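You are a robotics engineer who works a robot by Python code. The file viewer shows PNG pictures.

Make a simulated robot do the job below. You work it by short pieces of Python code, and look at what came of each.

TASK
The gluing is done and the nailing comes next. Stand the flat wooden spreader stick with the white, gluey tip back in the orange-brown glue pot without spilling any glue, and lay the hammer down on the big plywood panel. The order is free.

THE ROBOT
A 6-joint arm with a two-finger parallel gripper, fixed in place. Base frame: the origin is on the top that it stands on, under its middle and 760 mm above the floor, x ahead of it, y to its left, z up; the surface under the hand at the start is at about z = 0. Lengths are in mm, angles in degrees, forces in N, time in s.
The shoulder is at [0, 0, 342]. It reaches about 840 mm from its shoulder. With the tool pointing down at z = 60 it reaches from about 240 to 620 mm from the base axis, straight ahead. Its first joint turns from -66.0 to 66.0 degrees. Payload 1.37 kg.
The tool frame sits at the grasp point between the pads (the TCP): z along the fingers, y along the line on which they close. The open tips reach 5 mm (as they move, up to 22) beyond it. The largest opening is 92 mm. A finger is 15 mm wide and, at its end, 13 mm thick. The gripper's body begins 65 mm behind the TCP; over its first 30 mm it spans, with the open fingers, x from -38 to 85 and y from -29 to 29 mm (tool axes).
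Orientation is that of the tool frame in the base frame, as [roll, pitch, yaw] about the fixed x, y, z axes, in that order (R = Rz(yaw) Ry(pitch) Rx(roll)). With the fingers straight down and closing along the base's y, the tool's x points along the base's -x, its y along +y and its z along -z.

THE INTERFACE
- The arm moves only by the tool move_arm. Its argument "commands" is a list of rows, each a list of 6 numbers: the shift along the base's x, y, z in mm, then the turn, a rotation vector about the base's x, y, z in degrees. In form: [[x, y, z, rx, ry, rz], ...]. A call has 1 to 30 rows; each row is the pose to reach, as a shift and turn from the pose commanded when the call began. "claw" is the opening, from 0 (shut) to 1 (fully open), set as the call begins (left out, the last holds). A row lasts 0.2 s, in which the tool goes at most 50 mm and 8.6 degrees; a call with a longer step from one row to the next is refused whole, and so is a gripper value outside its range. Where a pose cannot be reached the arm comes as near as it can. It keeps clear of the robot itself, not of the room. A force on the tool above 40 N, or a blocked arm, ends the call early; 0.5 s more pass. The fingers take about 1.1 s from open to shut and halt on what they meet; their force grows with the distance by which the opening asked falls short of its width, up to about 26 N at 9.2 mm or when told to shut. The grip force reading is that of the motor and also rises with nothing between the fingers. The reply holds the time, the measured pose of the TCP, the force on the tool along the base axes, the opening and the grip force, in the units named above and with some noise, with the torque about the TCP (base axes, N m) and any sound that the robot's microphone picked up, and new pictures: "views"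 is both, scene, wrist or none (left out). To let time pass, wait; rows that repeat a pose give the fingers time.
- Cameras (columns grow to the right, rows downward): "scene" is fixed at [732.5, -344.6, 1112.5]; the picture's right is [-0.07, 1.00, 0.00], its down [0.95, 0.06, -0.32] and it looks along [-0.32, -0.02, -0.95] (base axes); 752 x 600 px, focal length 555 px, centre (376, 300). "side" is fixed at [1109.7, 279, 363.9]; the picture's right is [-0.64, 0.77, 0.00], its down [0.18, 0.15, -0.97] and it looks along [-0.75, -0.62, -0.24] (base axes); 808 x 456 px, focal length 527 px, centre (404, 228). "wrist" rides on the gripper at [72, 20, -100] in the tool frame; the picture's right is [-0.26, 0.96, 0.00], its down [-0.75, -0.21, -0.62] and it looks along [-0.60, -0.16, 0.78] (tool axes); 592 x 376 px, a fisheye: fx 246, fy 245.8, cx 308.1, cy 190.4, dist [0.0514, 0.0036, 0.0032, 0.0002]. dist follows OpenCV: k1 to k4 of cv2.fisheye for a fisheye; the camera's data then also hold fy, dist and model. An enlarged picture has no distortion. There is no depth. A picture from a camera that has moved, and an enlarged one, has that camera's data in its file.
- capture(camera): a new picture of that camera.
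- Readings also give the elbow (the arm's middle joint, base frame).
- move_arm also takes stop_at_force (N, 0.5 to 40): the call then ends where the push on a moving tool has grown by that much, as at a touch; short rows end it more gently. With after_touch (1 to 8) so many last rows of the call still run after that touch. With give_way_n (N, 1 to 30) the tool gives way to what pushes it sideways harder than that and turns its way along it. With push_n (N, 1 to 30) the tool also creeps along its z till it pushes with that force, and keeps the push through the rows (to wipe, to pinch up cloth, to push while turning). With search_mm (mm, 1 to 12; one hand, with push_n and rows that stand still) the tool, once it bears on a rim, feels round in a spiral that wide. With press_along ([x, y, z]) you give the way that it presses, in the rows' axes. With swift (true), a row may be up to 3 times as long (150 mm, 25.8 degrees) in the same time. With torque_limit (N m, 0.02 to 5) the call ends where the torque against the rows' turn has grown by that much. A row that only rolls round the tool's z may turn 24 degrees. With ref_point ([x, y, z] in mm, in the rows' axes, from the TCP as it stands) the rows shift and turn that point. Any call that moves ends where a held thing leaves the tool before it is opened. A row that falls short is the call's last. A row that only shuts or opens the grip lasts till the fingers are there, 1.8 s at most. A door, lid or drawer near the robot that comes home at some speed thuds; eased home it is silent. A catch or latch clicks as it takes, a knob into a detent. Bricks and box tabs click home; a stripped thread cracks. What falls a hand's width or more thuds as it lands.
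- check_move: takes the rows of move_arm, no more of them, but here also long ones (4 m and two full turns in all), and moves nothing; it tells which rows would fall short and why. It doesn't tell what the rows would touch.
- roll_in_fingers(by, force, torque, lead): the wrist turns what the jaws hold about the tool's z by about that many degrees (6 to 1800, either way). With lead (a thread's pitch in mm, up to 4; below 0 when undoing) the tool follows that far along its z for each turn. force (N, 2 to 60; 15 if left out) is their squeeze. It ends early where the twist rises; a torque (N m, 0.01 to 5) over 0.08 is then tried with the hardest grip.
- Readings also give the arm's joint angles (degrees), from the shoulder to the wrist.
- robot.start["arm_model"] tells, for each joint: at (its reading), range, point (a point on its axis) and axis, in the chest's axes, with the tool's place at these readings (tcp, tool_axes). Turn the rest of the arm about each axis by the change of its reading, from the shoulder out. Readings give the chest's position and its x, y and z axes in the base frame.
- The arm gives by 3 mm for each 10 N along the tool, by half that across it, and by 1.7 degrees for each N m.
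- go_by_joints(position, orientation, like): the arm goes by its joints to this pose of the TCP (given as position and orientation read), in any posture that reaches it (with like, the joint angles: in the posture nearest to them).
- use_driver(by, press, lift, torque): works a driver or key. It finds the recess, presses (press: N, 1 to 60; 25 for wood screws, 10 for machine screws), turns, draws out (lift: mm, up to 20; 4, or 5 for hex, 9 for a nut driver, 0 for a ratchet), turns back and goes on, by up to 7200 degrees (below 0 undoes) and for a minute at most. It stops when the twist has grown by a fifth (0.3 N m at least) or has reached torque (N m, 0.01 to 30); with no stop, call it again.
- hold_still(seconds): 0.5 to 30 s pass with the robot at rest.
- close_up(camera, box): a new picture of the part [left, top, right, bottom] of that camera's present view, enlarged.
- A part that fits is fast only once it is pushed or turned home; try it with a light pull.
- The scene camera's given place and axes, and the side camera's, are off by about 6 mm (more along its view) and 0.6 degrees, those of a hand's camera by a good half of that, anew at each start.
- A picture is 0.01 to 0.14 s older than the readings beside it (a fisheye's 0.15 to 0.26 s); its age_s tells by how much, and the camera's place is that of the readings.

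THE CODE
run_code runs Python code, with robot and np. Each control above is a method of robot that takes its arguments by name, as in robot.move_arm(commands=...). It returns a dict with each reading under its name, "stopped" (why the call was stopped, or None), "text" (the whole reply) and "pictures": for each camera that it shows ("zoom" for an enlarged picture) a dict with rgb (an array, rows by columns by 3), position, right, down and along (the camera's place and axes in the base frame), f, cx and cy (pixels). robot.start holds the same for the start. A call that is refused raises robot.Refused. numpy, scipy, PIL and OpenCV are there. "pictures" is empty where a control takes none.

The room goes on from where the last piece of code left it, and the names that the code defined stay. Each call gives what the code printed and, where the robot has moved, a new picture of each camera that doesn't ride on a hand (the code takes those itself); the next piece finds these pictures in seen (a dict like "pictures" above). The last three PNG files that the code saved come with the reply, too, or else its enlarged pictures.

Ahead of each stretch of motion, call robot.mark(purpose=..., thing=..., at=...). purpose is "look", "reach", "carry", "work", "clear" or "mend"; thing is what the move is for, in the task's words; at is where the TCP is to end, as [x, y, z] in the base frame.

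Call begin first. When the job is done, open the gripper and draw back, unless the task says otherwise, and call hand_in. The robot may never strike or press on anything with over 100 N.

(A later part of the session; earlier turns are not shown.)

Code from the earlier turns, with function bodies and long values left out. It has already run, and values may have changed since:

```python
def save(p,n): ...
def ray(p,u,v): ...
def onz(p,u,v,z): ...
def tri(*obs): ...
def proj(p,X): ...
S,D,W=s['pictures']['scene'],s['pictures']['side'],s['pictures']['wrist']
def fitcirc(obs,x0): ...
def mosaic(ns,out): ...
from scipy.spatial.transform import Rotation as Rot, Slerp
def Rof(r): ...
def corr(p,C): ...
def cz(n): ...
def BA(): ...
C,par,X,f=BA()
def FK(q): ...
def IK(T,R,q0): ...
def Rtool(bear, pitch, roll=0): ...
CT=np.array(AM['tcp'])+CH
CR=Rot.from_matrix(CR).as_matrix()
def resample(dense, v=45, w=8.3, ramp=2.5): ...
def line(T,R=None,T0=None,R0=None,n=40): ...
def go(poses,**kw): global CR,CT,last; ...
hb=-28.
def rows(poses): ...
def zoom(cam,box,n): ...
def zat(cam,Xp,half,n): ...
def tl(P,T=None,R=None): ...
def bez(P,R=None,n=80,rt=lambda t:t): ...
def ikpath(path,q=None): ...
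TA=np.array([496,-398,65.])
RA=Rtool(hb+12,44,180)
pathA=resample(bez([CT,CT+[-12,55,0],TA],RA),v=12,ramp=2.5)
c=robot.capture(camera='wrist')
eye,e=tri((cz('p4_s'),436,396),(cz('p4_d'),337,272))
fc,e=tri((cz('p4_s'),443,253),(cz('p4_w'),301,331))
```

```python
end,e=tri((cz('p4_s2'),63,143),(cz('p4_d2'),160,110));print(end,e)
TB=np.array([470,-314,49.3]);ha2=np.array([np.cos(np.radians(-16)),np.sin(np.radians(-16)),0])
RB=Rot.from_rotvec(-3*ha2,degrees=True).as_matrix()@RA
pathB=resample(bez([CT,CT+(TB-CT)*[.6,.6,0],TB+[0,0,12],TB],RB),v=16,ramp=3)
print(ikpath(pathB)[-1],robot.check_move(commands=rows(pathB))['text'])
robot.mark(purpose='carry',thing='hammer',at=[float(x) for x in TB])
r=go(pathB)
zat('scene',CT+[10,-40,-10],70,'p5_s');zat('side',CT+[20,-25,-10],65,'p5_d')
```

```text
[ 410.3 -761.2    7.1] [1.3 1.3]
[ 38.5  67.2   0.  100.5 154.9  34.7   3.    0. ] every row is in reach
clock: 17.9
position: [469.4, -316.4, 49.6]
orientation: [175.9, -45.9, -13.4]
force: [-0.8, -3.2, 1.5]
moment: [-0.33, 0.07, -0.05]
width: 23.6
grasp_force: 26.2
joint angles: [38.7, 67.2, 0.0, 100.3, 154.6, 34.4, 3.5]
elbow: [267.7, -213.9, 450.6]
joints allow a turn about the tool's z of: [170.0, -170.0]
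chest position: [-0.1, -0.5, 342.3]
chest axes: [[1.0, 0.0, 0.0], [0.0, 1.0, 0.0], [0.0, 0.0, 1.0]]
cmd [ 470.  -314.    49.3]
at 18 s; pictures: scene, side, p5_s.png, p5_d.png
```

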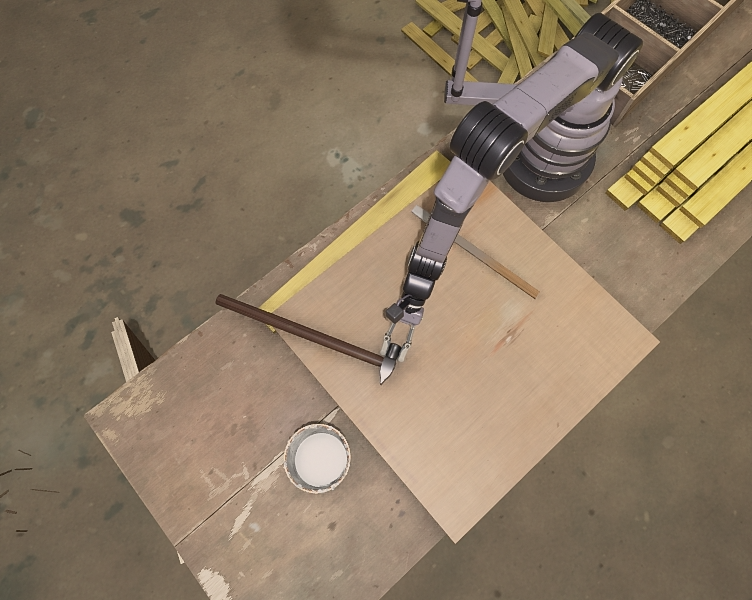

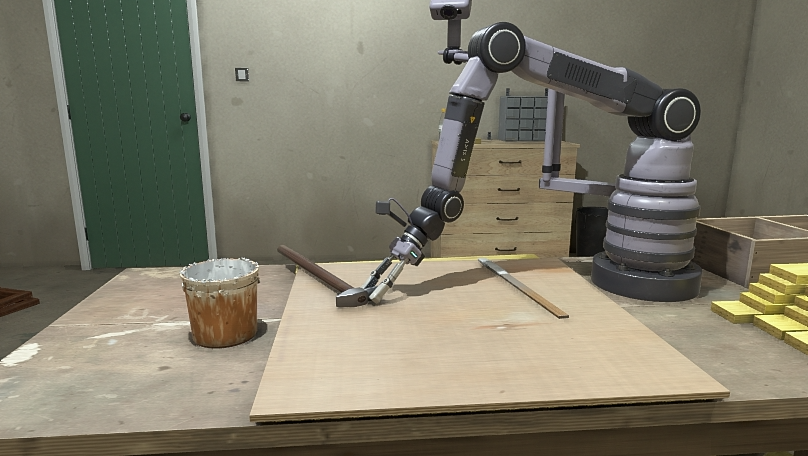

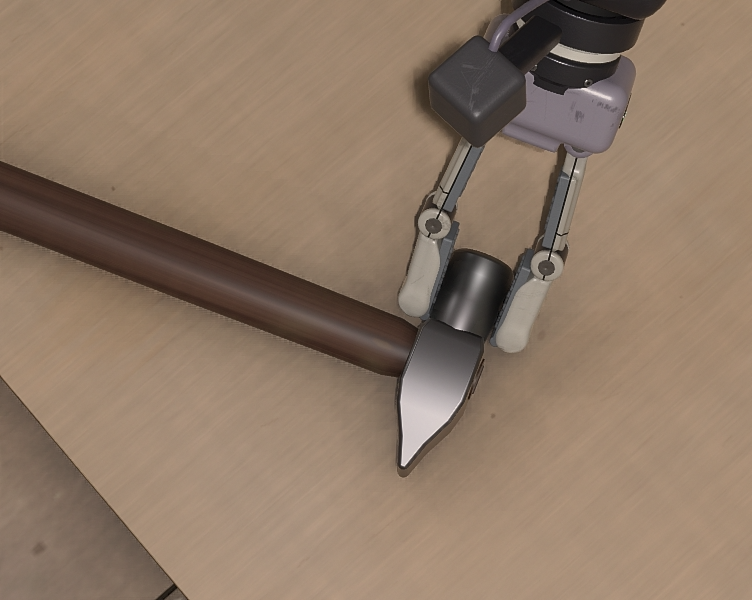

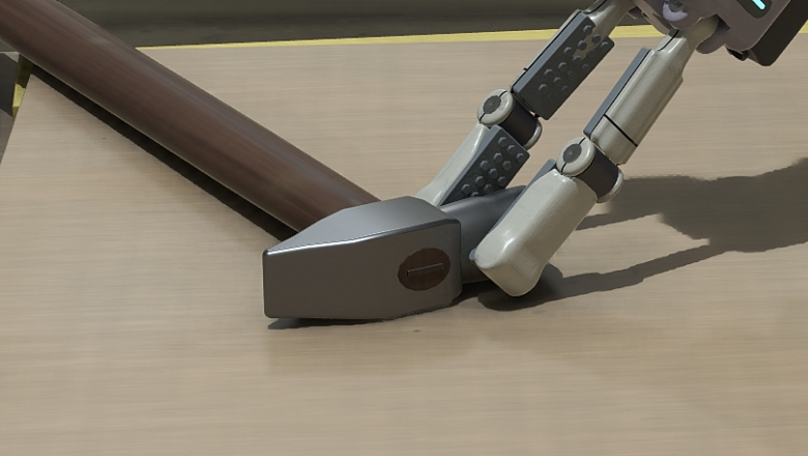

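```python
zoom('scene',[200,260,410,428],'p5_s2')
eye,e=tri((cz('p5_s'),477,380),(cz('p5_d'),425,269));print('eye',eye,e)
end=onz(corr(S,C),218,300,36);print(end)
p=cz('p5_s')
m1=(onz(p,20,170,37)+onz(p,0,229,37))/2;m2=(onz(p,340,296,37)+onz(p,318,352,37))/2;print(m1,m2)
hd=(m1-m2)/np.linalg.norm(m1-m2);hbear=np.degrees(np.arctan2(hd[1],hd[0]));print(hbear,np.degrees(np.arctan2(*(end-eye)[[1,0]])))
hc=m2+hd*((eye-m2)@hd+12.3);G=hc+48*hd;print(hc,G,np.hypot(*G[:2]))
TG=np.array([G[0],G[1],50.5]);RG=Rtool(hbear,90,0)
qg,e=IK(TG+[0,0,30],RG,[37,80,0,40,0,60,70]);print(qg,e,IK(TG,RG,qg))
qa,e=IK(CT+[-12,3,35],CR,last['joint angles']);print(qa)
def sm(t): t=np.clip(t,0,1);return t*t*(3-2*t)
def jbez(P,R1,qa,qb,t0,t1,n=160):
    pos=[x[0] for x in bez(P,n=n)];out=[]
    for t,T in zip(np.linspace(0,1,n),pos):
        u=sm((t-t0)/(t1-t0));out.append((T,FK(qa+(qb-qa)*u)[1]))
    out[-1]=(out[-1][0],R1);return out
dn=jbez([CT,CT+[-30,8,70],TG+[0,0,70],TG],RG,qa,qg,0.06,0.9)
pathC=resample(dn,v=14,w=8.2,ramp=2)
ik=ikpath(pathC)
for (T,R),q in zip(pathC,ik): print(T,q,(T+R@[0,0,22]).round(0))
print(robot.check_move(commands=rows(pathC))['text'])
```

```text
eye [ 506.6 -315.    38. ] [0.2 0.2]
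[ 393.4 -682.3   36. ]
[ 451.1 -492.1   37. ] [ 489.7 -370.4   37. ]
-107.60226699306513 -107.135800271547
[ 503.5 -326.9   37. ] [ 489.  -372.6   37. ] 614.777508185541
[37.3 77.4  0.  43.  -0.  59.6 70.3] 4.029280355199554e-06 (array([37.3, 81.3,  0. , 40.3, -0. , 58.4, 70.3]), np.float64(3.5057150827817865e-06))
[ 39.2  61.4   0.  106.  153.8  34.4   3.5]
[ 467.4 -313.5   55.7] [ 38.7  66.1   0.  101.7 154.7  34.8   3.    0. ] [ 482. -319.   40.]
[ 463.1 -313.8   68.8] [ 39.4  64.2   0.  103.5 152.8  35.2   3.6   0. ] [ 478. -319.   54.]
[ 460.6 -316.4   81.3] [ 42.   63.3   0.  103.8 142.8  38.6   6.    0. ] [ 477. -320.   67.]
[ 460.3 -319.7   88.8] [ 44.9  63.8   0.  101.9 130.8  41.9   8.9   0. ] [ 478. -321.   75.]
[ 460.9 -323.1   93.7] [ 47.3  64.6   0.   98.5 118.6  44.5  12.4   0. ] [ 479. -322.   81.]
[ 461.9 -326.6   97.1] [ 49.1  65.7   0.   93.9 106.2  46.6  16.8   0. ] [ 480. -324.   85.]
[ 463.3 -330.2   99.6] [50.3 66.9  0.  88.3 94.  48.7 21.9  0. ] [ 481. -325.   87.]
[ 465.  -333.9  101.3] [50.8 68.2  0.  82.1 82.2 51.  27.4  0. ] [ 481. -327.   88.]
[ 466.8 -337.7  102.2] [50.7 69.4  0.  75.6 71.  53.4 32.9  0. ] [ 482. -329.   88.]
[ 468.9 -341.5  102.4] [50.  70.6  0.  69.2 60.4 55.9 38.2  0. ] [ 482. -332.   87.]
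[ 471.1 -345.4  101.9] [48.8 71.7  0.  63.1 50.6 58.  43.   0. ] [ 482. -336.   85.]
[ 473.4 -349.3  100.7] [47.2 72.7  0.  57.8 41.2 59.7 47.6  0. ] [ 482. -340.   83.]
[ 475.8 -353.2   98.6] [45.3 73.4  0.  53.5 32.3 60.6 51.9  0. ] [ 482. -345.   79.]
[ 478.4 -357.2   95.6] [43.2 74.   0.  50.4 23.4 60.7 56.3  0. ] [ 483. -351.   75.]
[ 481.1 -361.3   91. ] [41.  74.7  0.  48.2 14.6 60.  61.1  0. ] [ 484. -357.   70.]
[ 484.3 -366.    83.5] [38.6 75.7  0.  46.5  5.6 58.7 66.6  0. ] [ 485. -364.   62.]
[ 487.4 -370.4   71. ] [37.3 77.9  0.  43.9  0.1 58.2 70.3  0. ] [ 487. -370.   49.]
[ 488.8 -372.4   57.4] [37.3 80.3  0.  41.2 -0.  58.5 70.3  0. ] [ 489. -372.   35.]
[ 489.  -372.6   50.5] [37.3 81.3  0.  40.3 -0.  58.4 70.3  0. ] [ 489. -373.   28.]
every row is in reach
at 18 s; pictures: scene, side, p5_s2.png
```

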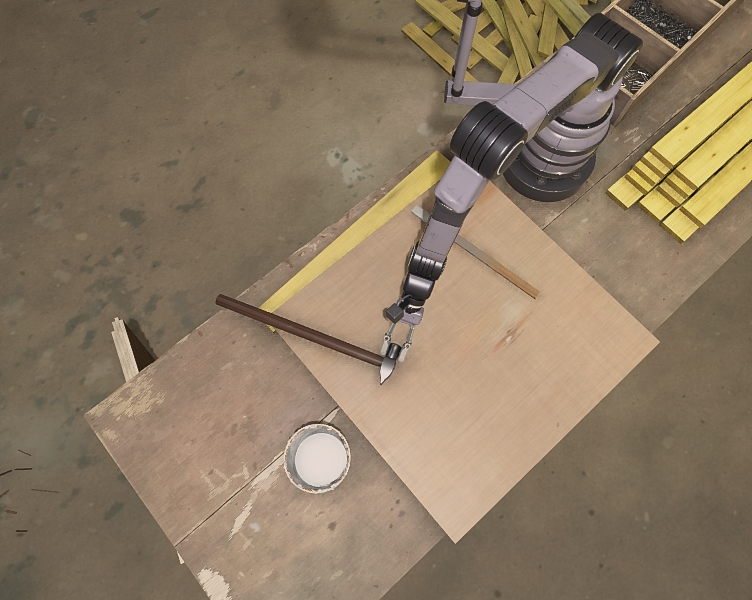

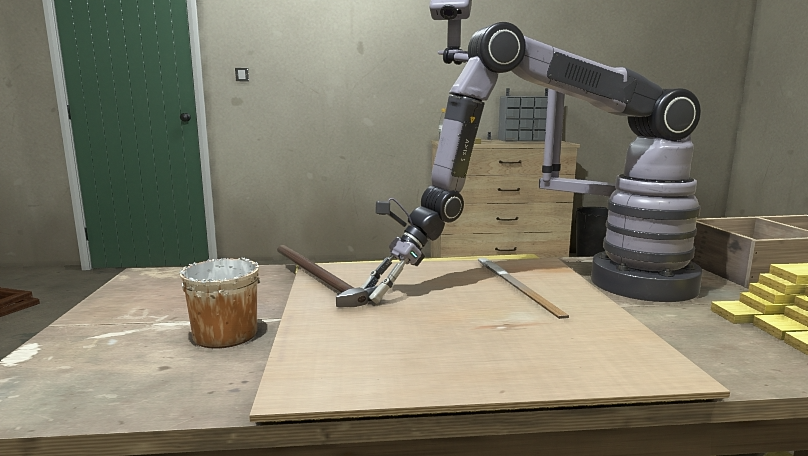

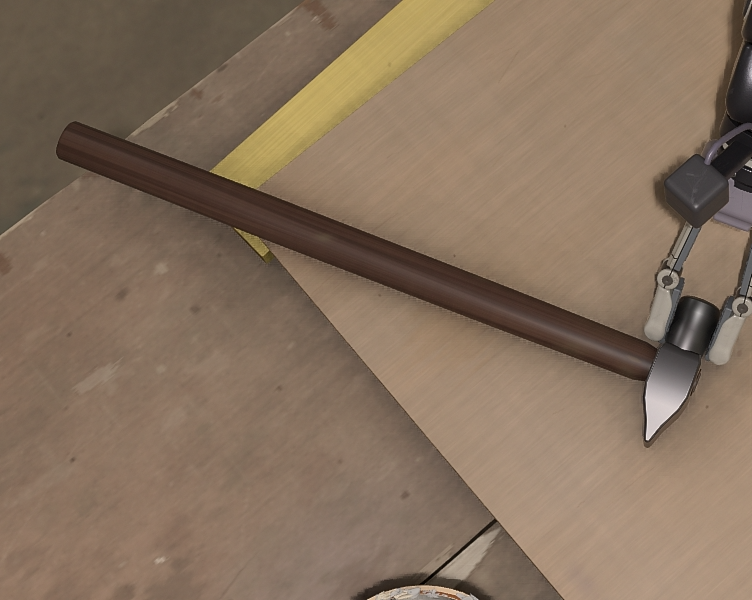

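```python
dn=bez([CT,CT+[-22,6,62],TG+[0,0,66],TG],RG,n=160,rt=lambda t:sm((t-0.06)/0.84))
pathC=resample(dn,v=12,w=7.5,ramp=2)
ik=ikpath(pathC)
for (T,R),q in zip(pathC,ik): print(T,q,(T+R@[0,25,20]).round(0),(T+R@[0,-25,20]).round(0))
print(robot.check_move(commands=rows(pathC))['text'])
```

```text
[ 468.1 -313.6   54.9] [ 38.6  66.3   0.  101.4 154.7  34.7   3.1   0. ] [ 475. -342.   42.] [ 489. -294.   40.]
[ 465.2 -314.2   66.3] [ 39.   64.4   0.  102.7 153.4  34.    3.5   0. ] [ 472. -343.   54.] [ 485. -295.   51.]
[ 463.6 -317.    77.7] [ 39.9  62.4   0.  102.2 146.2  30.3   5.3   0. ] [ 472. -345.   65.] [ 482. -296.   61.]
[ 463.7 -320.9   85.3] [ 40.8  61.1   0.   99.9 133.7  25.5  10.5   0. ] [ 475. -348.   73.] [ 478. -299.   67.]
[ 464.6 -324.7   90.1] [ 41.4  60.5   0.   96.9 117.5  21.7  19.7   0. ] [ 478. -351.   78.] [ 476. -302.   71.]
[ 465.8 -328.6   93.4] [41.7 60.3  0.  93.5 97.5 19.7 33.2  0. ] [ 481. -354.   81.] [ 473. -305.   73.]
[ 467.3 -332.4   95.7] [41.8 60.6  0.  89.7 75.9 19.9 48.3  0. ] [ 485. -356.   83.] [ 471. -309.   74.]
[ 469.  -336.3   97.1] [41.7 61.2  0.  85.6 56.8 22.1 61.1  0. ] [ 488. -359.   84.] [ 468. -314.   75.]
[ 470.8 -340.3   97.8] [41.4 62.1  0.  81.2 42.  25.8 69.6  0. ] [ 491. -361.   84.] [ 466. -318.   75.]
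[ 472.8 -344.3   97.8] [41.  63.3  0.  76.5 30.9 30.3 74.5  0. ] [ 495. -363.   83.] [ 465. -324.   75.]
[ 475.  -348.4   97.1] [40.4 64.9  0.  71.6 22.5 35.3 76.6  0. ] [ 498. -365.   82.] [ 463. -330.   74.]
[ 477.2 -352.6   95.4] [39.8 66.8  0.  66.4 15.8 40.5 76.9  0. ] [ 501. -367.   79.] [ 462. -336.   73.]
[ 479.7 -357.    92.6] [39.  69.1  0.  60.8 10.2 45.7 75.9  0. ] [ 504. -369.   75.] [ 462. -343.   70.]
[ 482.5 -361.8   87.9] [38.2 71.9  0.  54.7  5.3 51.1 74.   0. ] [ 507. -372.   69.] [ 462. -350.   66.]
[ 485.7 -367.2   79.1] [37.4 75.5  0.  47.8  1.3 56.1 71.4  0. ] [ 510. -375.   60.] [ 463. -359.   59.]
[ 487.9 -370.8   68.1] [37.2 78.4  0.  43.3 -0.  58.3 70.4  0. ] [ 512. -378.   48.] [ 464. -363.   48.]
[ 488.9 -372.4   56.4] [37.3 80.4  0.  41.  -0.  58.5 70.3  0. ] [ 513. -380.   36.] [ 465. -365.   36.]
[ 489.  -372.6   50.5] [37.3 81.3  0.  40.3 -0.  58.4 70.3  0. ] [ 513. -380.   31.] [ 465. -365.   30.]
every row is in reach
at 18 s; pictures: scene, side
```

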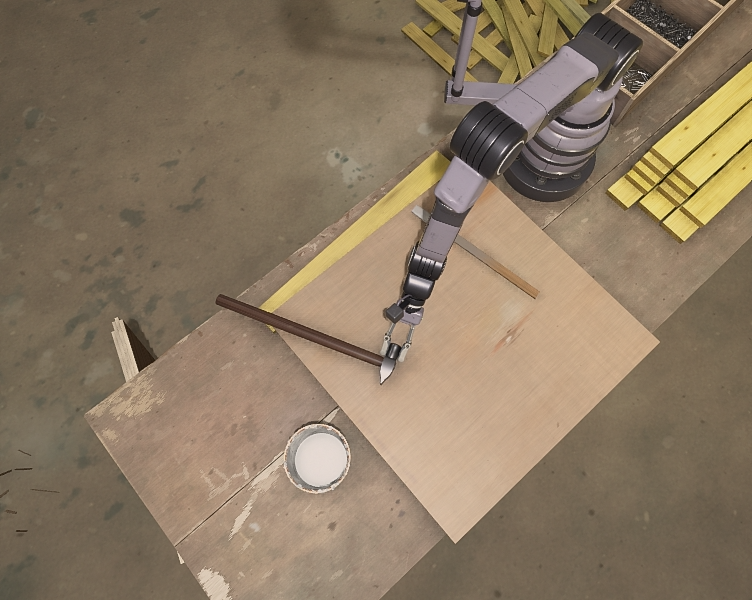

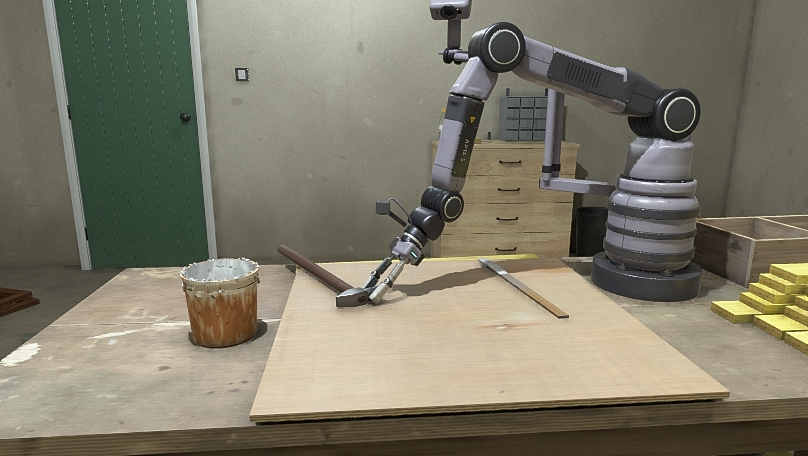

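```python
robot.mark(purpose='clear',thing='hammer',at=[float(x) for x in CT])
r=go([(CT,CR)],claw=0.52)
zat('scene',TB+[10,-40,-10],70,'p6_s');
```

```text
clock: 18.7
position: [468.7, -315.1, 47.9]
orientation: [175.8, -45.8, -13.0]
force: [-0.3, 0.6, 0.7]
mean force: [-0.73, -0.73, 0.57]
moment: [-0.01, -0.01, 0.03]
width: 48.0
grasp_force: 0.1
joint angles: [38.6, 67.4, 0.0, 100.3, 154.6, 34.5, 3.3]
elbow: [268.7, -211.8, 450.2]
joints allow a turn about the tool's z of: [170.0, -170.0]
chest position: [-0.1, -0.5, 342.3]
chest axes: [[1.0, 0.0, 0.0], [0.0, 1.0, 0.0], [0.0, 0.0, 1.0]]
cmd [ 470.  -314.    49.3]
at 19 s; pictures: scene, side, p6_s.png
```

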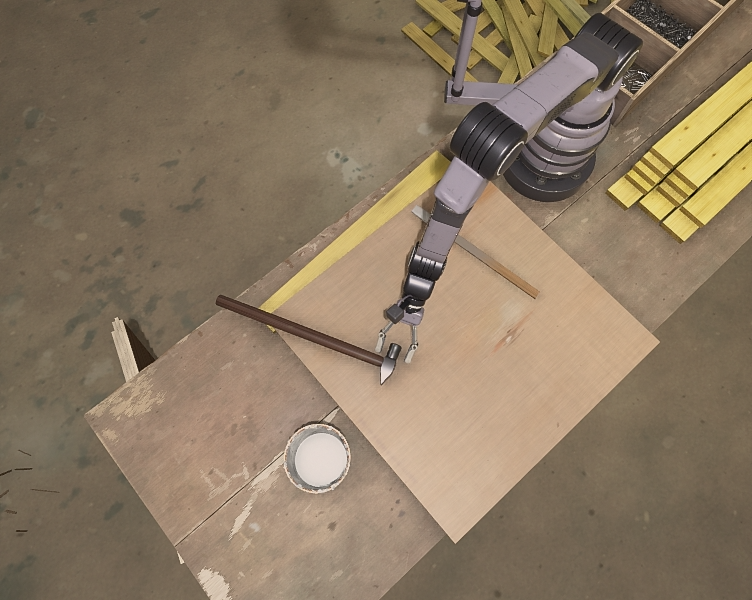

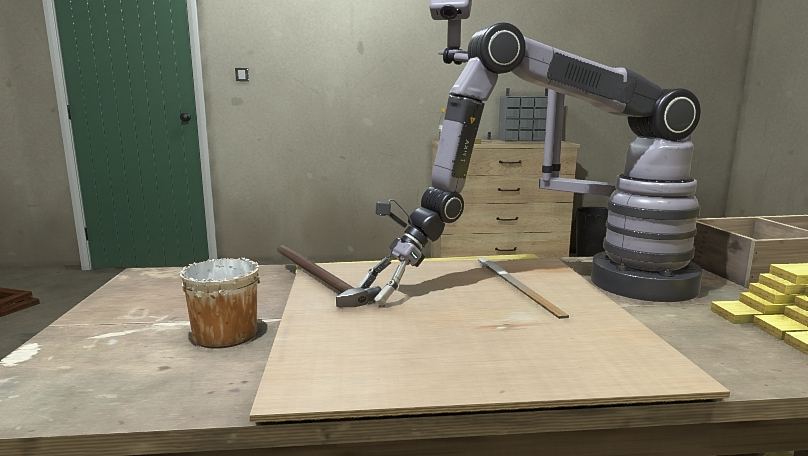

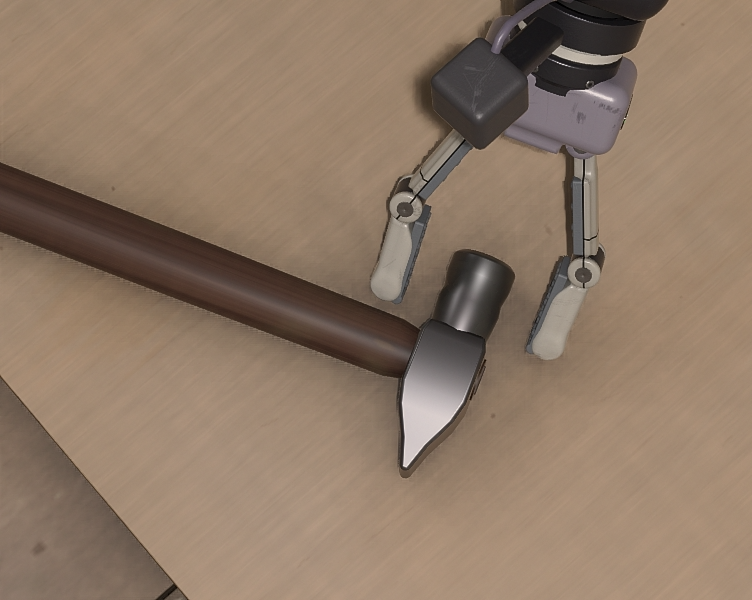

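```python
robot.mark(purpose='reach',thing='hammer',at=[float(x) for x in TG])
r=go(pathC)
if not r['stopped'] and np.linalg.norm(r['force'])<4 and np.linalg.norm(np.array(r['position'])-TG)<3:
    r=go([(CT,CR)],claw=0.0)
zat('side',TG+[0,0,0],65,'p7_d');zoom('wrist',[210,90,410,290],'p7_w')
```

```text
clock: 22.7
position: [488.1, -373.6, 50.8]
orientation: [-179.9, 0.1, 72.3]
force: [0.6, 0.3, 0.1]
moment: [0.0, 0.01, 0.0]
width: 48.0
grasp_force: 0.1
joint angles: [37.4, 81.5, 0.0, 39.7, -0.2, 59.0, 70.4]
elbow: [282.5, -217.9, 363.9]
joints allow a turn about the tool's z of: [100.0, -240.0]
chest position: [-0.1, -0.5, 342.3]
chest axes: [[1.0, 0.0, 0.0], [0.0, 1.0, 0.0], [0.0, 0.0, 1.0]]
cmd [ 489.  -372.6   50.5]
clock: 23.7
position: [487.9, -373.7, 50.7]
orientation: [-179.9, 0.1, 72.3]
force: [-0.9, 1.2, 0.0]
mean force: [-0.23, -0.25, -0.11]
moment: [0.01, 0.06, -0.02]
width: 22.7
grasp_force: 25.8
joint angles: [37.4, 81.5, 0.0, 39.7, -0.2, 59.0, 70.4]
elbow: [282.5, -217.9, 363.9]
joints allow a turn about the tool's z of: [100.0, -240.0]
chest position: [-0.1, -0.5, 342.3]
chest axes: [[1.0, 0.0, 0.0], [0.0, 1.0, 0.0], [0.0, 0.0, 1.0]]
cmd [ 489.  -372.6   50.5]
at 24 s; pictures: scene, side, p7_d.png, p7_w.png
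```

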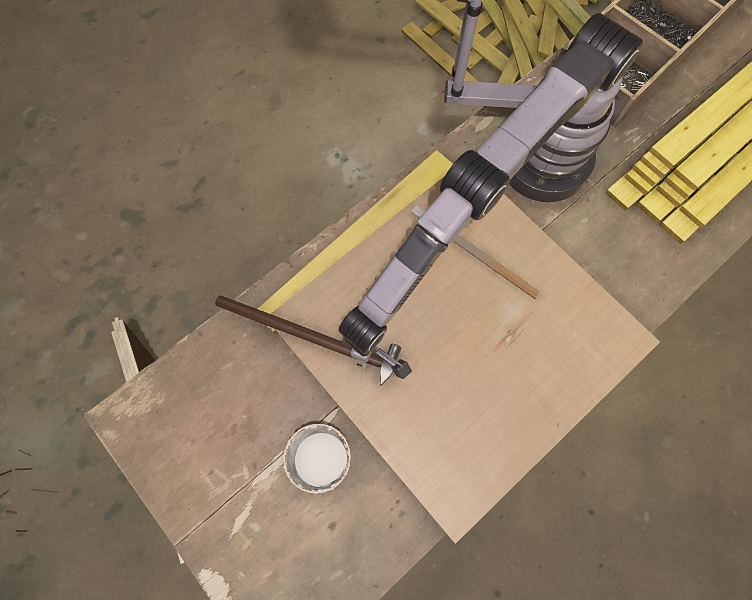

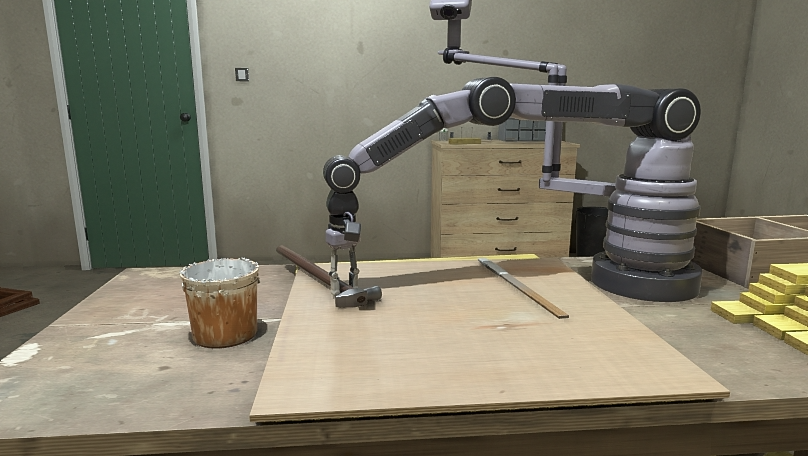

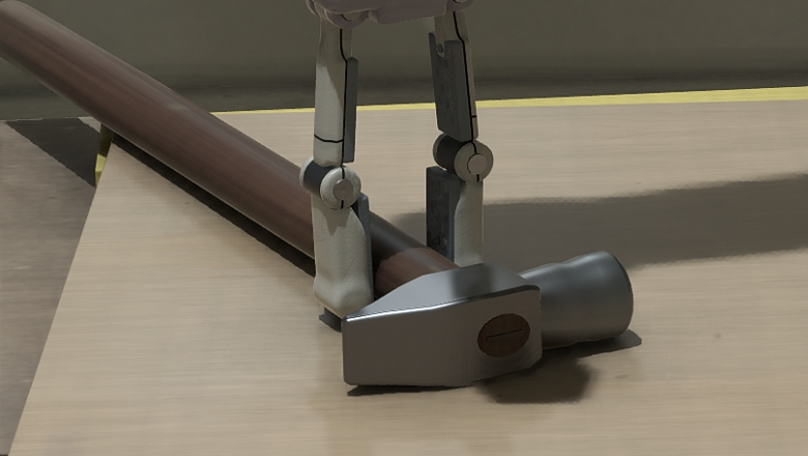

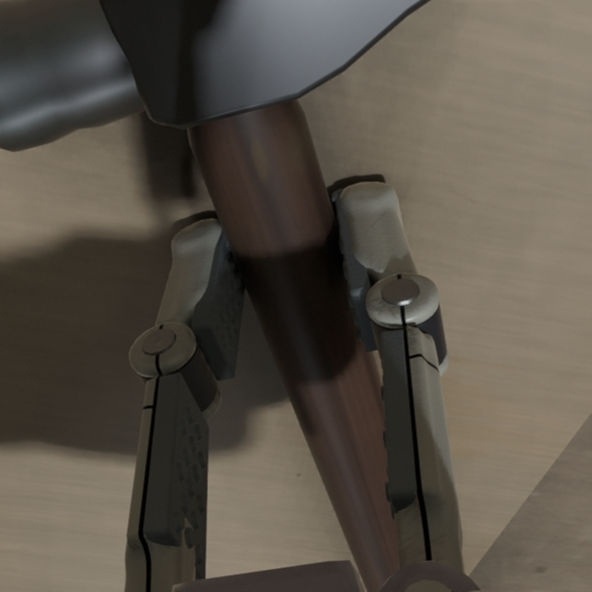

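```python
TE=np.array([500,-112,50.5]);RE=Rtool(-115,90,0)
pathD=resample(bez([CT,CT+[0,0,42],CT+[0,20,48],TE+[0,-20,48],TE+[0,0,42],TE],RE,rt=lambda t:sm((t-.15)/.7)),v=32,ramp=5)
print(np.array([p[0] for p in pathD]))
assert 'every row' in robot.check_move(commands=rows(pathD))['text']
robot.mark(purpose='carry',thing='hammer',at=[float(x) for x in TE])
r=go(pathD)
zat('side',TE+[-30,-60,0],90,'p8_d');
```

```text
[[ 489.  -372.4   56.5]
 [ 489.1 -369.1   68.1]
 [ 489.6 -355.6   79.7]
 [ 490.5 -332.6   86.9]
 [ 491.8 -302.7   91.1]
 [ 493.1 -272.5   93. ]
 [ 494.5 -242.3   93.6]
 [ 495.8 -212.1   93. ]
 [ 497.2 -182.    91.1]
 [ 498.5 -152.1   86.9]
 [ 499.4 -129.    79.7]
 [ 499.9 -115.5   68.1]
 [ 500.  -112.2   56.5]
 [ 500.  -112.    50.5]]
clock: 25.8
position: [495.3, -206.1, 93.7]
orientation: [179.8, 0.2, 67.5]
force: [0.0, -0.1, -1.0]
moment: [0.04, -0.01, -0.01]
width: 0.0
grasp_force: 18.1
joint angles: [22.5, 62.0, 0.0, 77.8, -0.2, 40.0, 90.2]
elbow: [304.4, -124.5, 481.2]
joints allow a turn about the tool's z of: [80.0, -260.0]
chest position: [-0.1, -0.5, 342.3]
chest axes: [[1.0, -0.0001, 0.0], [0.0001, 1.0, 0.0], [0.0, 0.0, 1.0]]
stopped in row 9: the held thing left the tool; the commanded pose is now the measured one
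cmd [ 495.3 -206.1   93.7]
at 26 s; pictures: scene, side, p8_d.png
```

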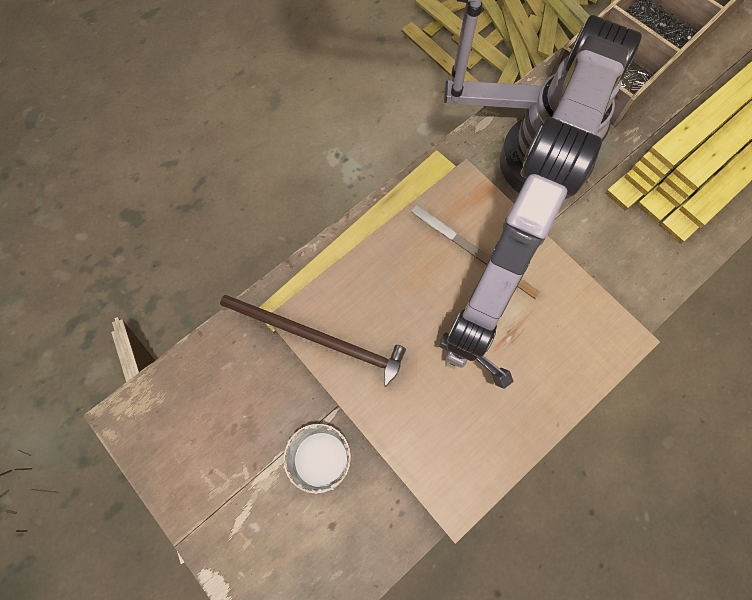

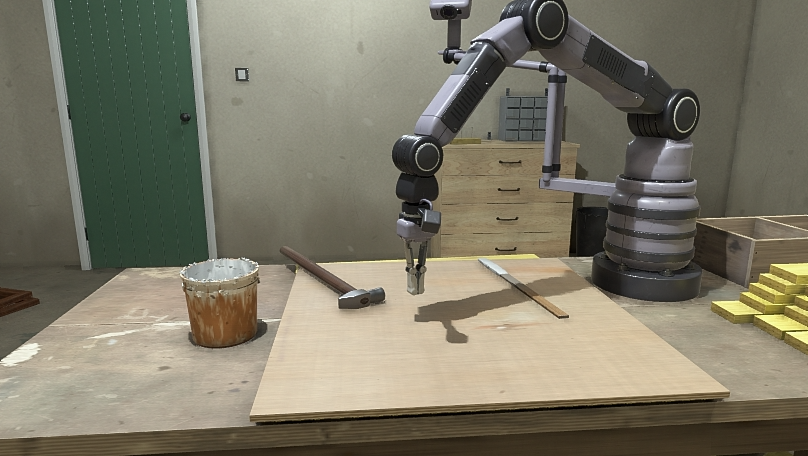

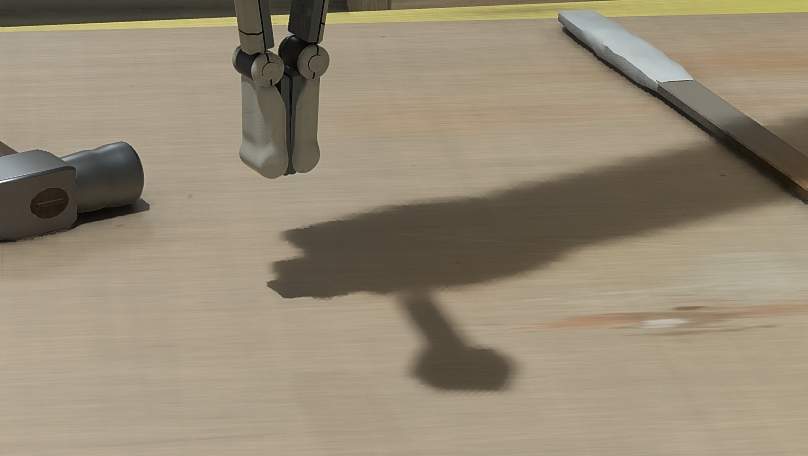

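```python
zat('scene',TB+[10,-40,-10],70,'p9_s');zoom('side',[270,235,420,320],'p9_d');zoom('scene',[200,260,410,428],'p9_s2')
```

```text
at 26 s; pictures: p9_s.png, p9_d.png, p9_s2.png
```

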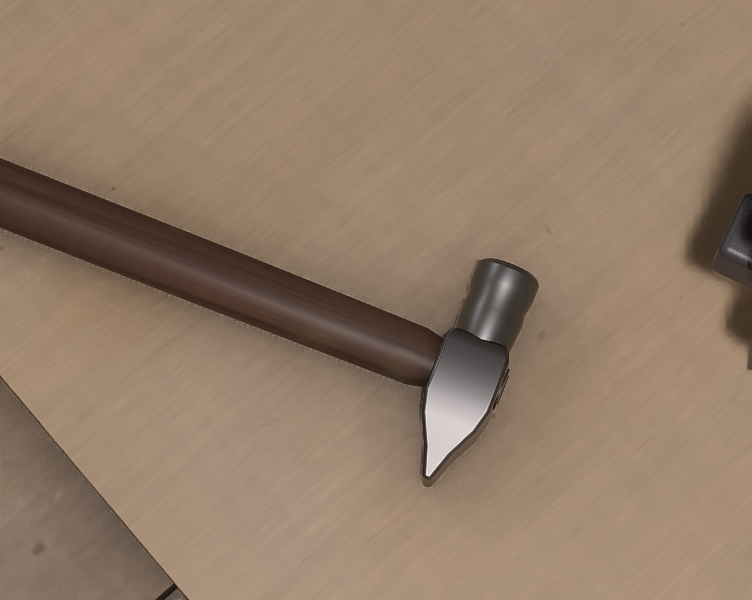

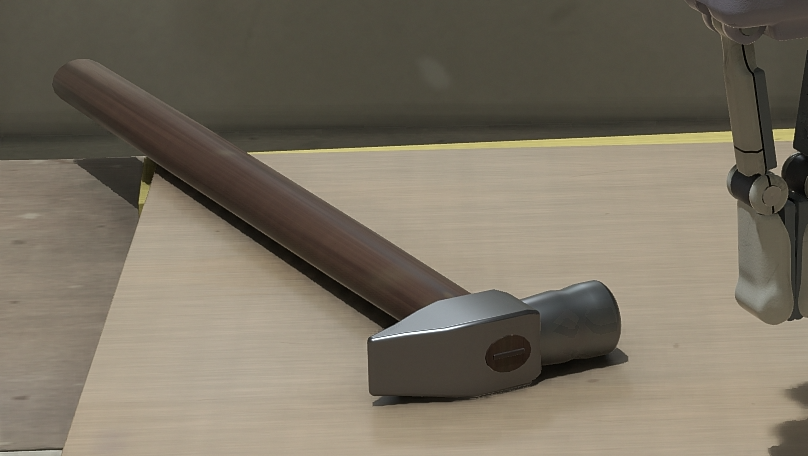

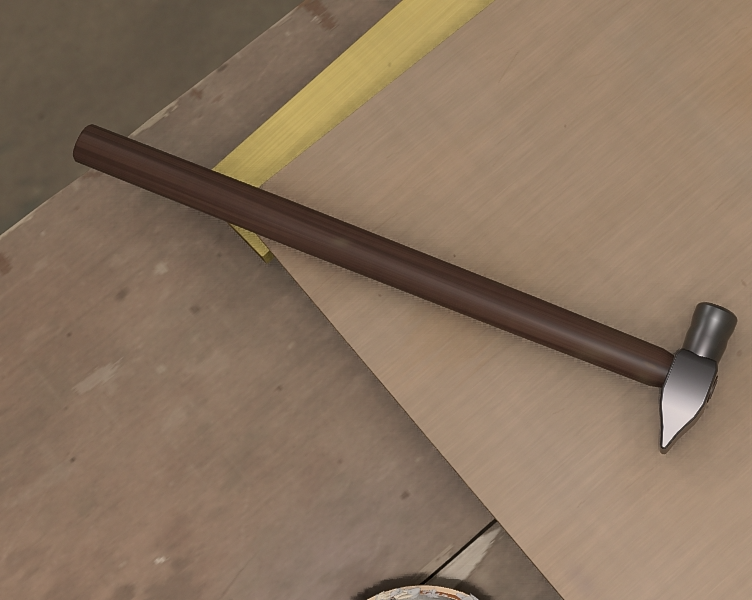

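```python
eye,e=tri((cz('p9_s'),501,390),(cz('p9_d'),508,353));print('eye',eye,e)
end,e=tri((cz('p9_s2'),82,143),(cz('p9_d'),77,79));print(end,e)
p=cz('p9_s')
m1=(onz(p,26,168,37)+onz(p,0,229,37))/2;m2=(onz(p,360,303,37)+onz(p,338,360,37))/2
hd=(m1-m2)/np.linalg.norm(m1-m2);hbear=np.degrees(np.arctan2(hd[1],hd[0]));print(hbear,np.degrees(np.arctan2(*(end-eye)[[1,0]])))
hc=m2+hd*((eye-m2)@hd+12.3);G=hc+58*hd;print(hc,G)
TG=np.array([G[0]+0.5,G[1],48.6]);RG=Rtool(hbear,90,0)
pathE=resample(bez([CT,TG+[2,30,50],TG+[0,0,50],TG],RG,rt=lambda t:sm(t/.7)),v=28,ramp=3.5)
print(np.array([p[0] for p in pathE]))
assert 'every row' in robot.check_move(commands=rows(pathE))['text']
robot.mark(purpose='mend',thing='hammer',at=[float(x) for x in TG])
r=go(pathE,claw=0.5)
if not r['stopped'] and np.linalg.norm(r['force'])<4 and np.linalg.norm(np.array(r['position'])-TG)<3:
    r=go([(CT,CR)],claw=0.0)
zat('side',TG+[0,0,0],45,'p10_d');zoom('wrist',[210,90,410,290],'p10_w')
```

```text
eye [ 509.7 -306.1   38.1] [0.2 0.2]
[ 391.7 -673.1   33.9] [0.5 0.5]
-107.88273423788765 -107.82771163180927
[ 506.5 -317.9   37. ] [ 488.7 -373.1   37. ]
[[ 495.1 -213.6   94. ]
 [ 494.6 -228.6   94.5]
 [ 493.9 -251.1   95.2]
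 [ 493.  -277.3   95.7]
 [ 492.1 -303.6   95.5]
 [ 491.1 -329.8   93.7]
 [ 490.1 -355.    86.9]
 [ 489.3 -369.9   70.7]
 [ 489.2 -372.9   56.1]
 [ 489.2 -373.1   48.6]]
clock: 28.2
position: [489.5, -374.0, 47.3]
orientation: [-179.9, -0.2, 72.0]
force: [0.7, -0.2, 0.5]
moment: [0.01, 0.02, 0.01]
width: 45.2
grasp_force: 0.2
joint angles: [37.4, 82.1, 0.0, 39.0, 0.1, 59.0, 70.6]
elbow: [286.1, -216.9, 361.3]
joints allow a turn about the tool's z of: [100.0, -240.0]
chest position: [-0.1, -0.5, 342.3]
chest axes: [[1.0, 0.0, 0.0], [0.0, 1.0, 0.0], [0.0, 0.0, 1.0]]
cmd [ 489.2 -373.1   48.6]
clock: 29.2
position: [489.2, -372.5, 49.5]
orientation: [-179.9, -0.1, 72.0]
force: [-1.6, -0.6, 0.1]
mean force: [-0.28, -0.23, 0.07]
moment: [0.0, 0.03, -0.02]
width: 23.0
grasp_force: 26.2
joint angles: [37.3, 81.8, 0.0, 39.5, 0.1, 58.8, 70.7]
elbow: [285.1, -215.9, 365.8]
joints allow a turn about the tool's z of: [100.0, -240.0]
chest position: [-0.1, -0.5, 342.3]
chest axes: [[1.0, 0.0, 0.0], [0.0, 1.0, 0.0], [0.0, 0.0, 1.0]]
cmd [ 489.2 -373.1   48.6]
at 29 s; pictures: scene, side, p10_d.png, p10_w.png
```

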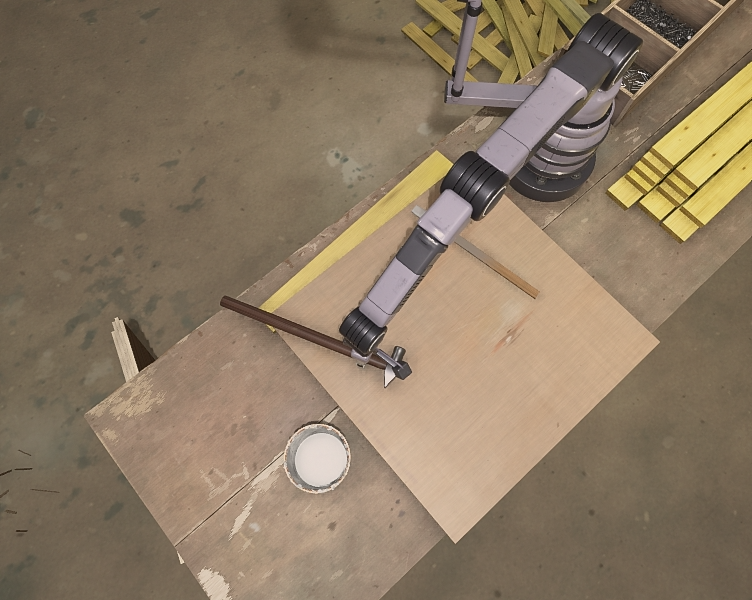

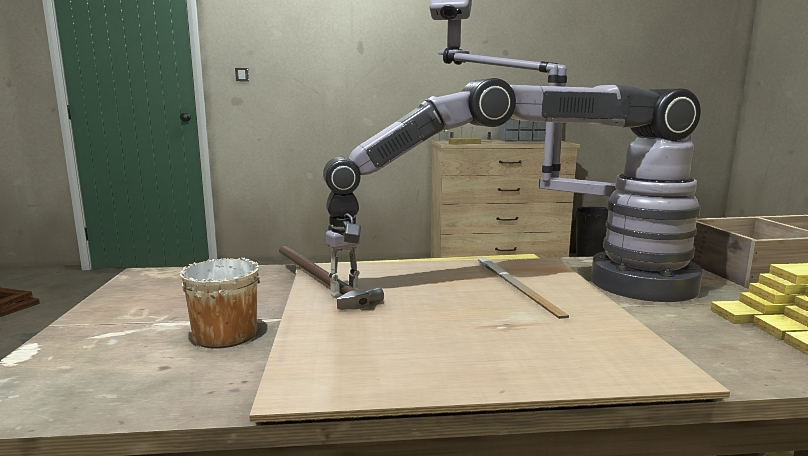

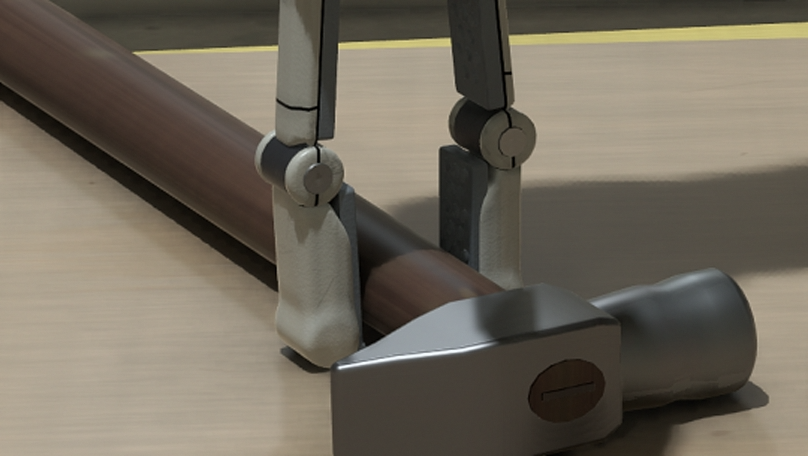

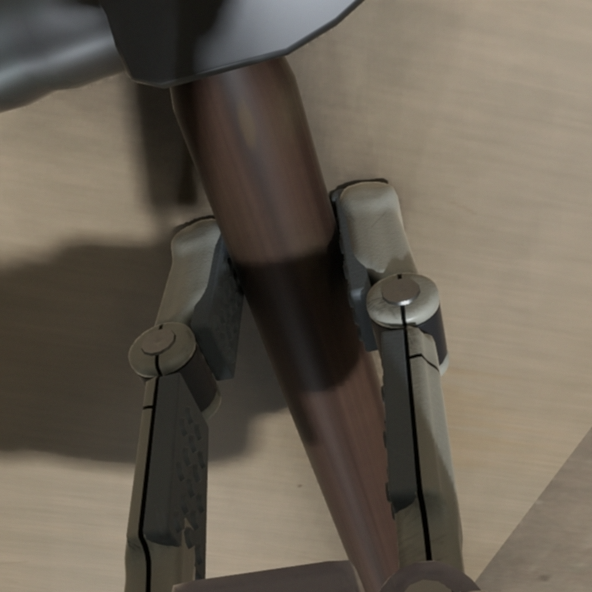

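```python
TE=np.array([500,-125,49.3])
robot.mark(purpose='carry',thing='hammer',at=[float(x) for x in TE])
r=go(resample(bez([CT,CT+[0,0,7],CT+[0.3,4,9]]),v=3.5,ramp=2))
zat('side',TG+[0,0,0],45,'p11_d');zoom('wrist',[210,90,410,290],'p11_w');zoom('side',[270,235,420,320],'p11_d2')
```

```text
clock: 30.3
position: [489.1, -368.9, 58.5]
orientation: [-179.9, -0.1, 72.0]
force: [0.6, -0.4, -2.9]
moment: [0.0, -0.02, 0.0]
width: 23.0
grasp_force: 25.8
joint angles: [37.0, 79.7, 0.0, 42.6, 0.1, 57.8, 71.0]
elbow: [283.5, -214.9, 375.7]
joints allow a turn about the tool's z of: [100.0, -240.0]
chest position: [-0.1, -0.5, 342.3]
chest axes: [[1.0, 0.0, 0.0], [0.0, 1.0, 0.0], [0.0, 0.0, 1.0]]
cmd [ 489.5 -369.1   57.6]
at 30 s; pictures: scene, side, p11_d.png, p11_w.png, p11_d2.png
```

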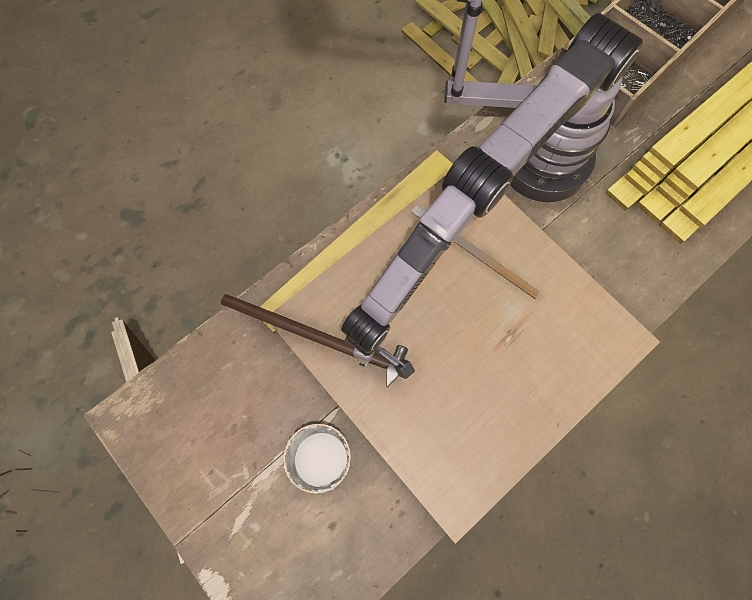

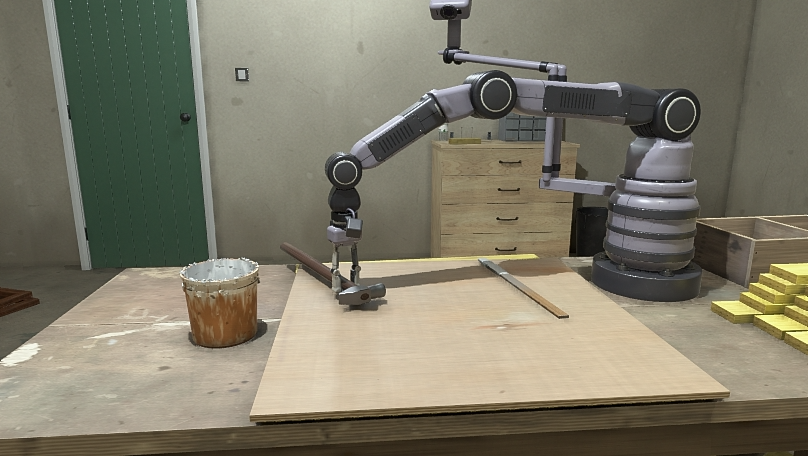

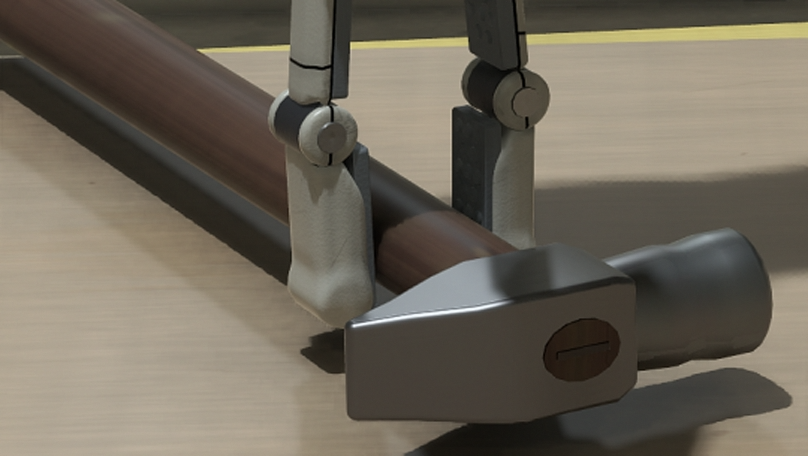

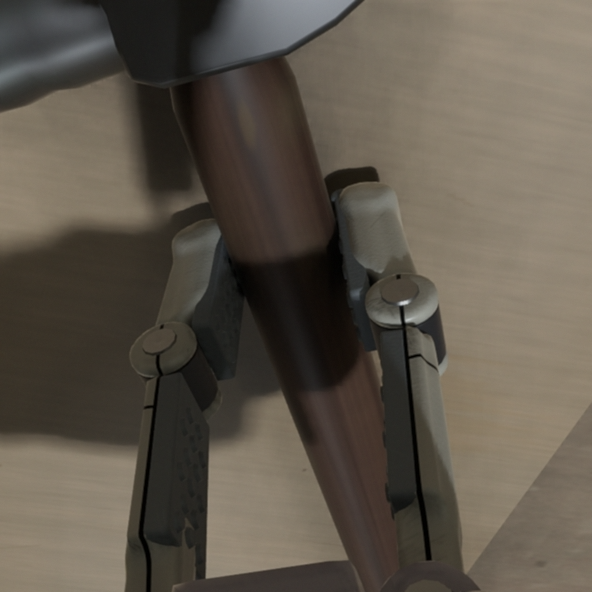

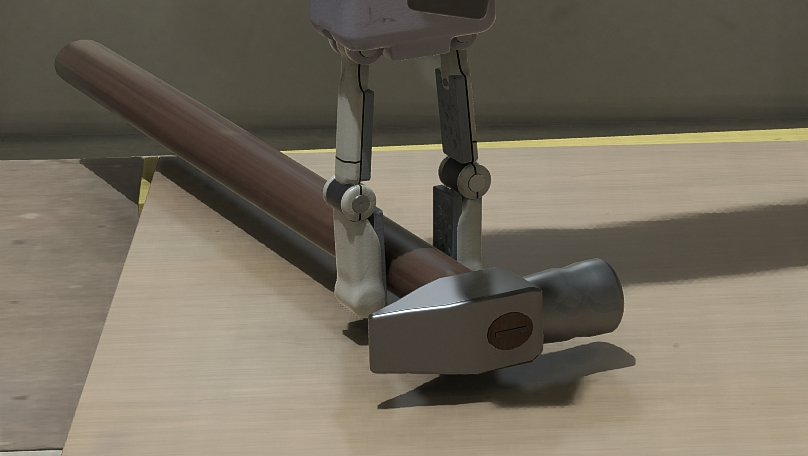

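```python
TE=np.array([500,-122,49.0]);RE=Rtool(-115,90,0)
pathF=resample(bez([CT,CT+[0,25,12],TE+[0,-30,24],TE+[0,0,22],TE],RE,rt=lambda t:sm(t/.8)),v=24,ramp=5)
print(np.array([p[0] for p in pathF]))
assert 'every row' in robot.check_move(commands=rows(pathF))['text']
robot.mark(purpose='carry',thing='hammer',at=[float(x) for x in TE])
r=go(pathF)
zat('side',TE+[-30,-60,0],90,'p12_d');zoom('wrist',[210,90,410,290],'p12_w')
```

```text
[[ 489.5 -364.7   59.1]
 [ 489.8 -355.6   61.1]
 [ 490.4 -341.8   63. ]
 [ 491.2 -323.2   64.8]
 [ 492.2 -300.    66.5]
 [ 493.3 -276.8   67.7]
 [ 494.4 -253.5   68.6]
 [ 495.5 -230.2   69.1]
 [ 496.6 -206.9   69.2]
 [ 497.6 -183.6   68.8]
 [ 498.6 -160.4   67.4]
 [ 499.4 -141.9   64.8]
 [ 499.8 -128.7   60.4]
 [ 500.  -122.7   53.6]
 [ 500.  -122.    49. ]]
clock: 33.7
position: [499.6, -122.6, 50.1]
orientation: [179.9, 0.1, 65.1]
force: [-0.2, -0.6, -2.8]
moment: [-0.02, -0.02, 0.01]
width: 23.0
grasp_force: 26.0
joint angles: [13.8, 65.1, 0.0, 82.5, -0.2, 32.4, 101.3]
elbow: [330.0, -78.2, 465.3]
joints allow a turn about the tool's z of: [70.0, -270.0]
chest position: [-0.1, -0.5, 342.3]
chest axes: [[1.0, 0.0, 0.0], [0.0, 1.0, 0.0], [0.0, 0.0, 1.0]]
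cmd [ 500. -122.   49.]
at 34 s; pictures: scene, side, p12_d.png, p12_w.png
```

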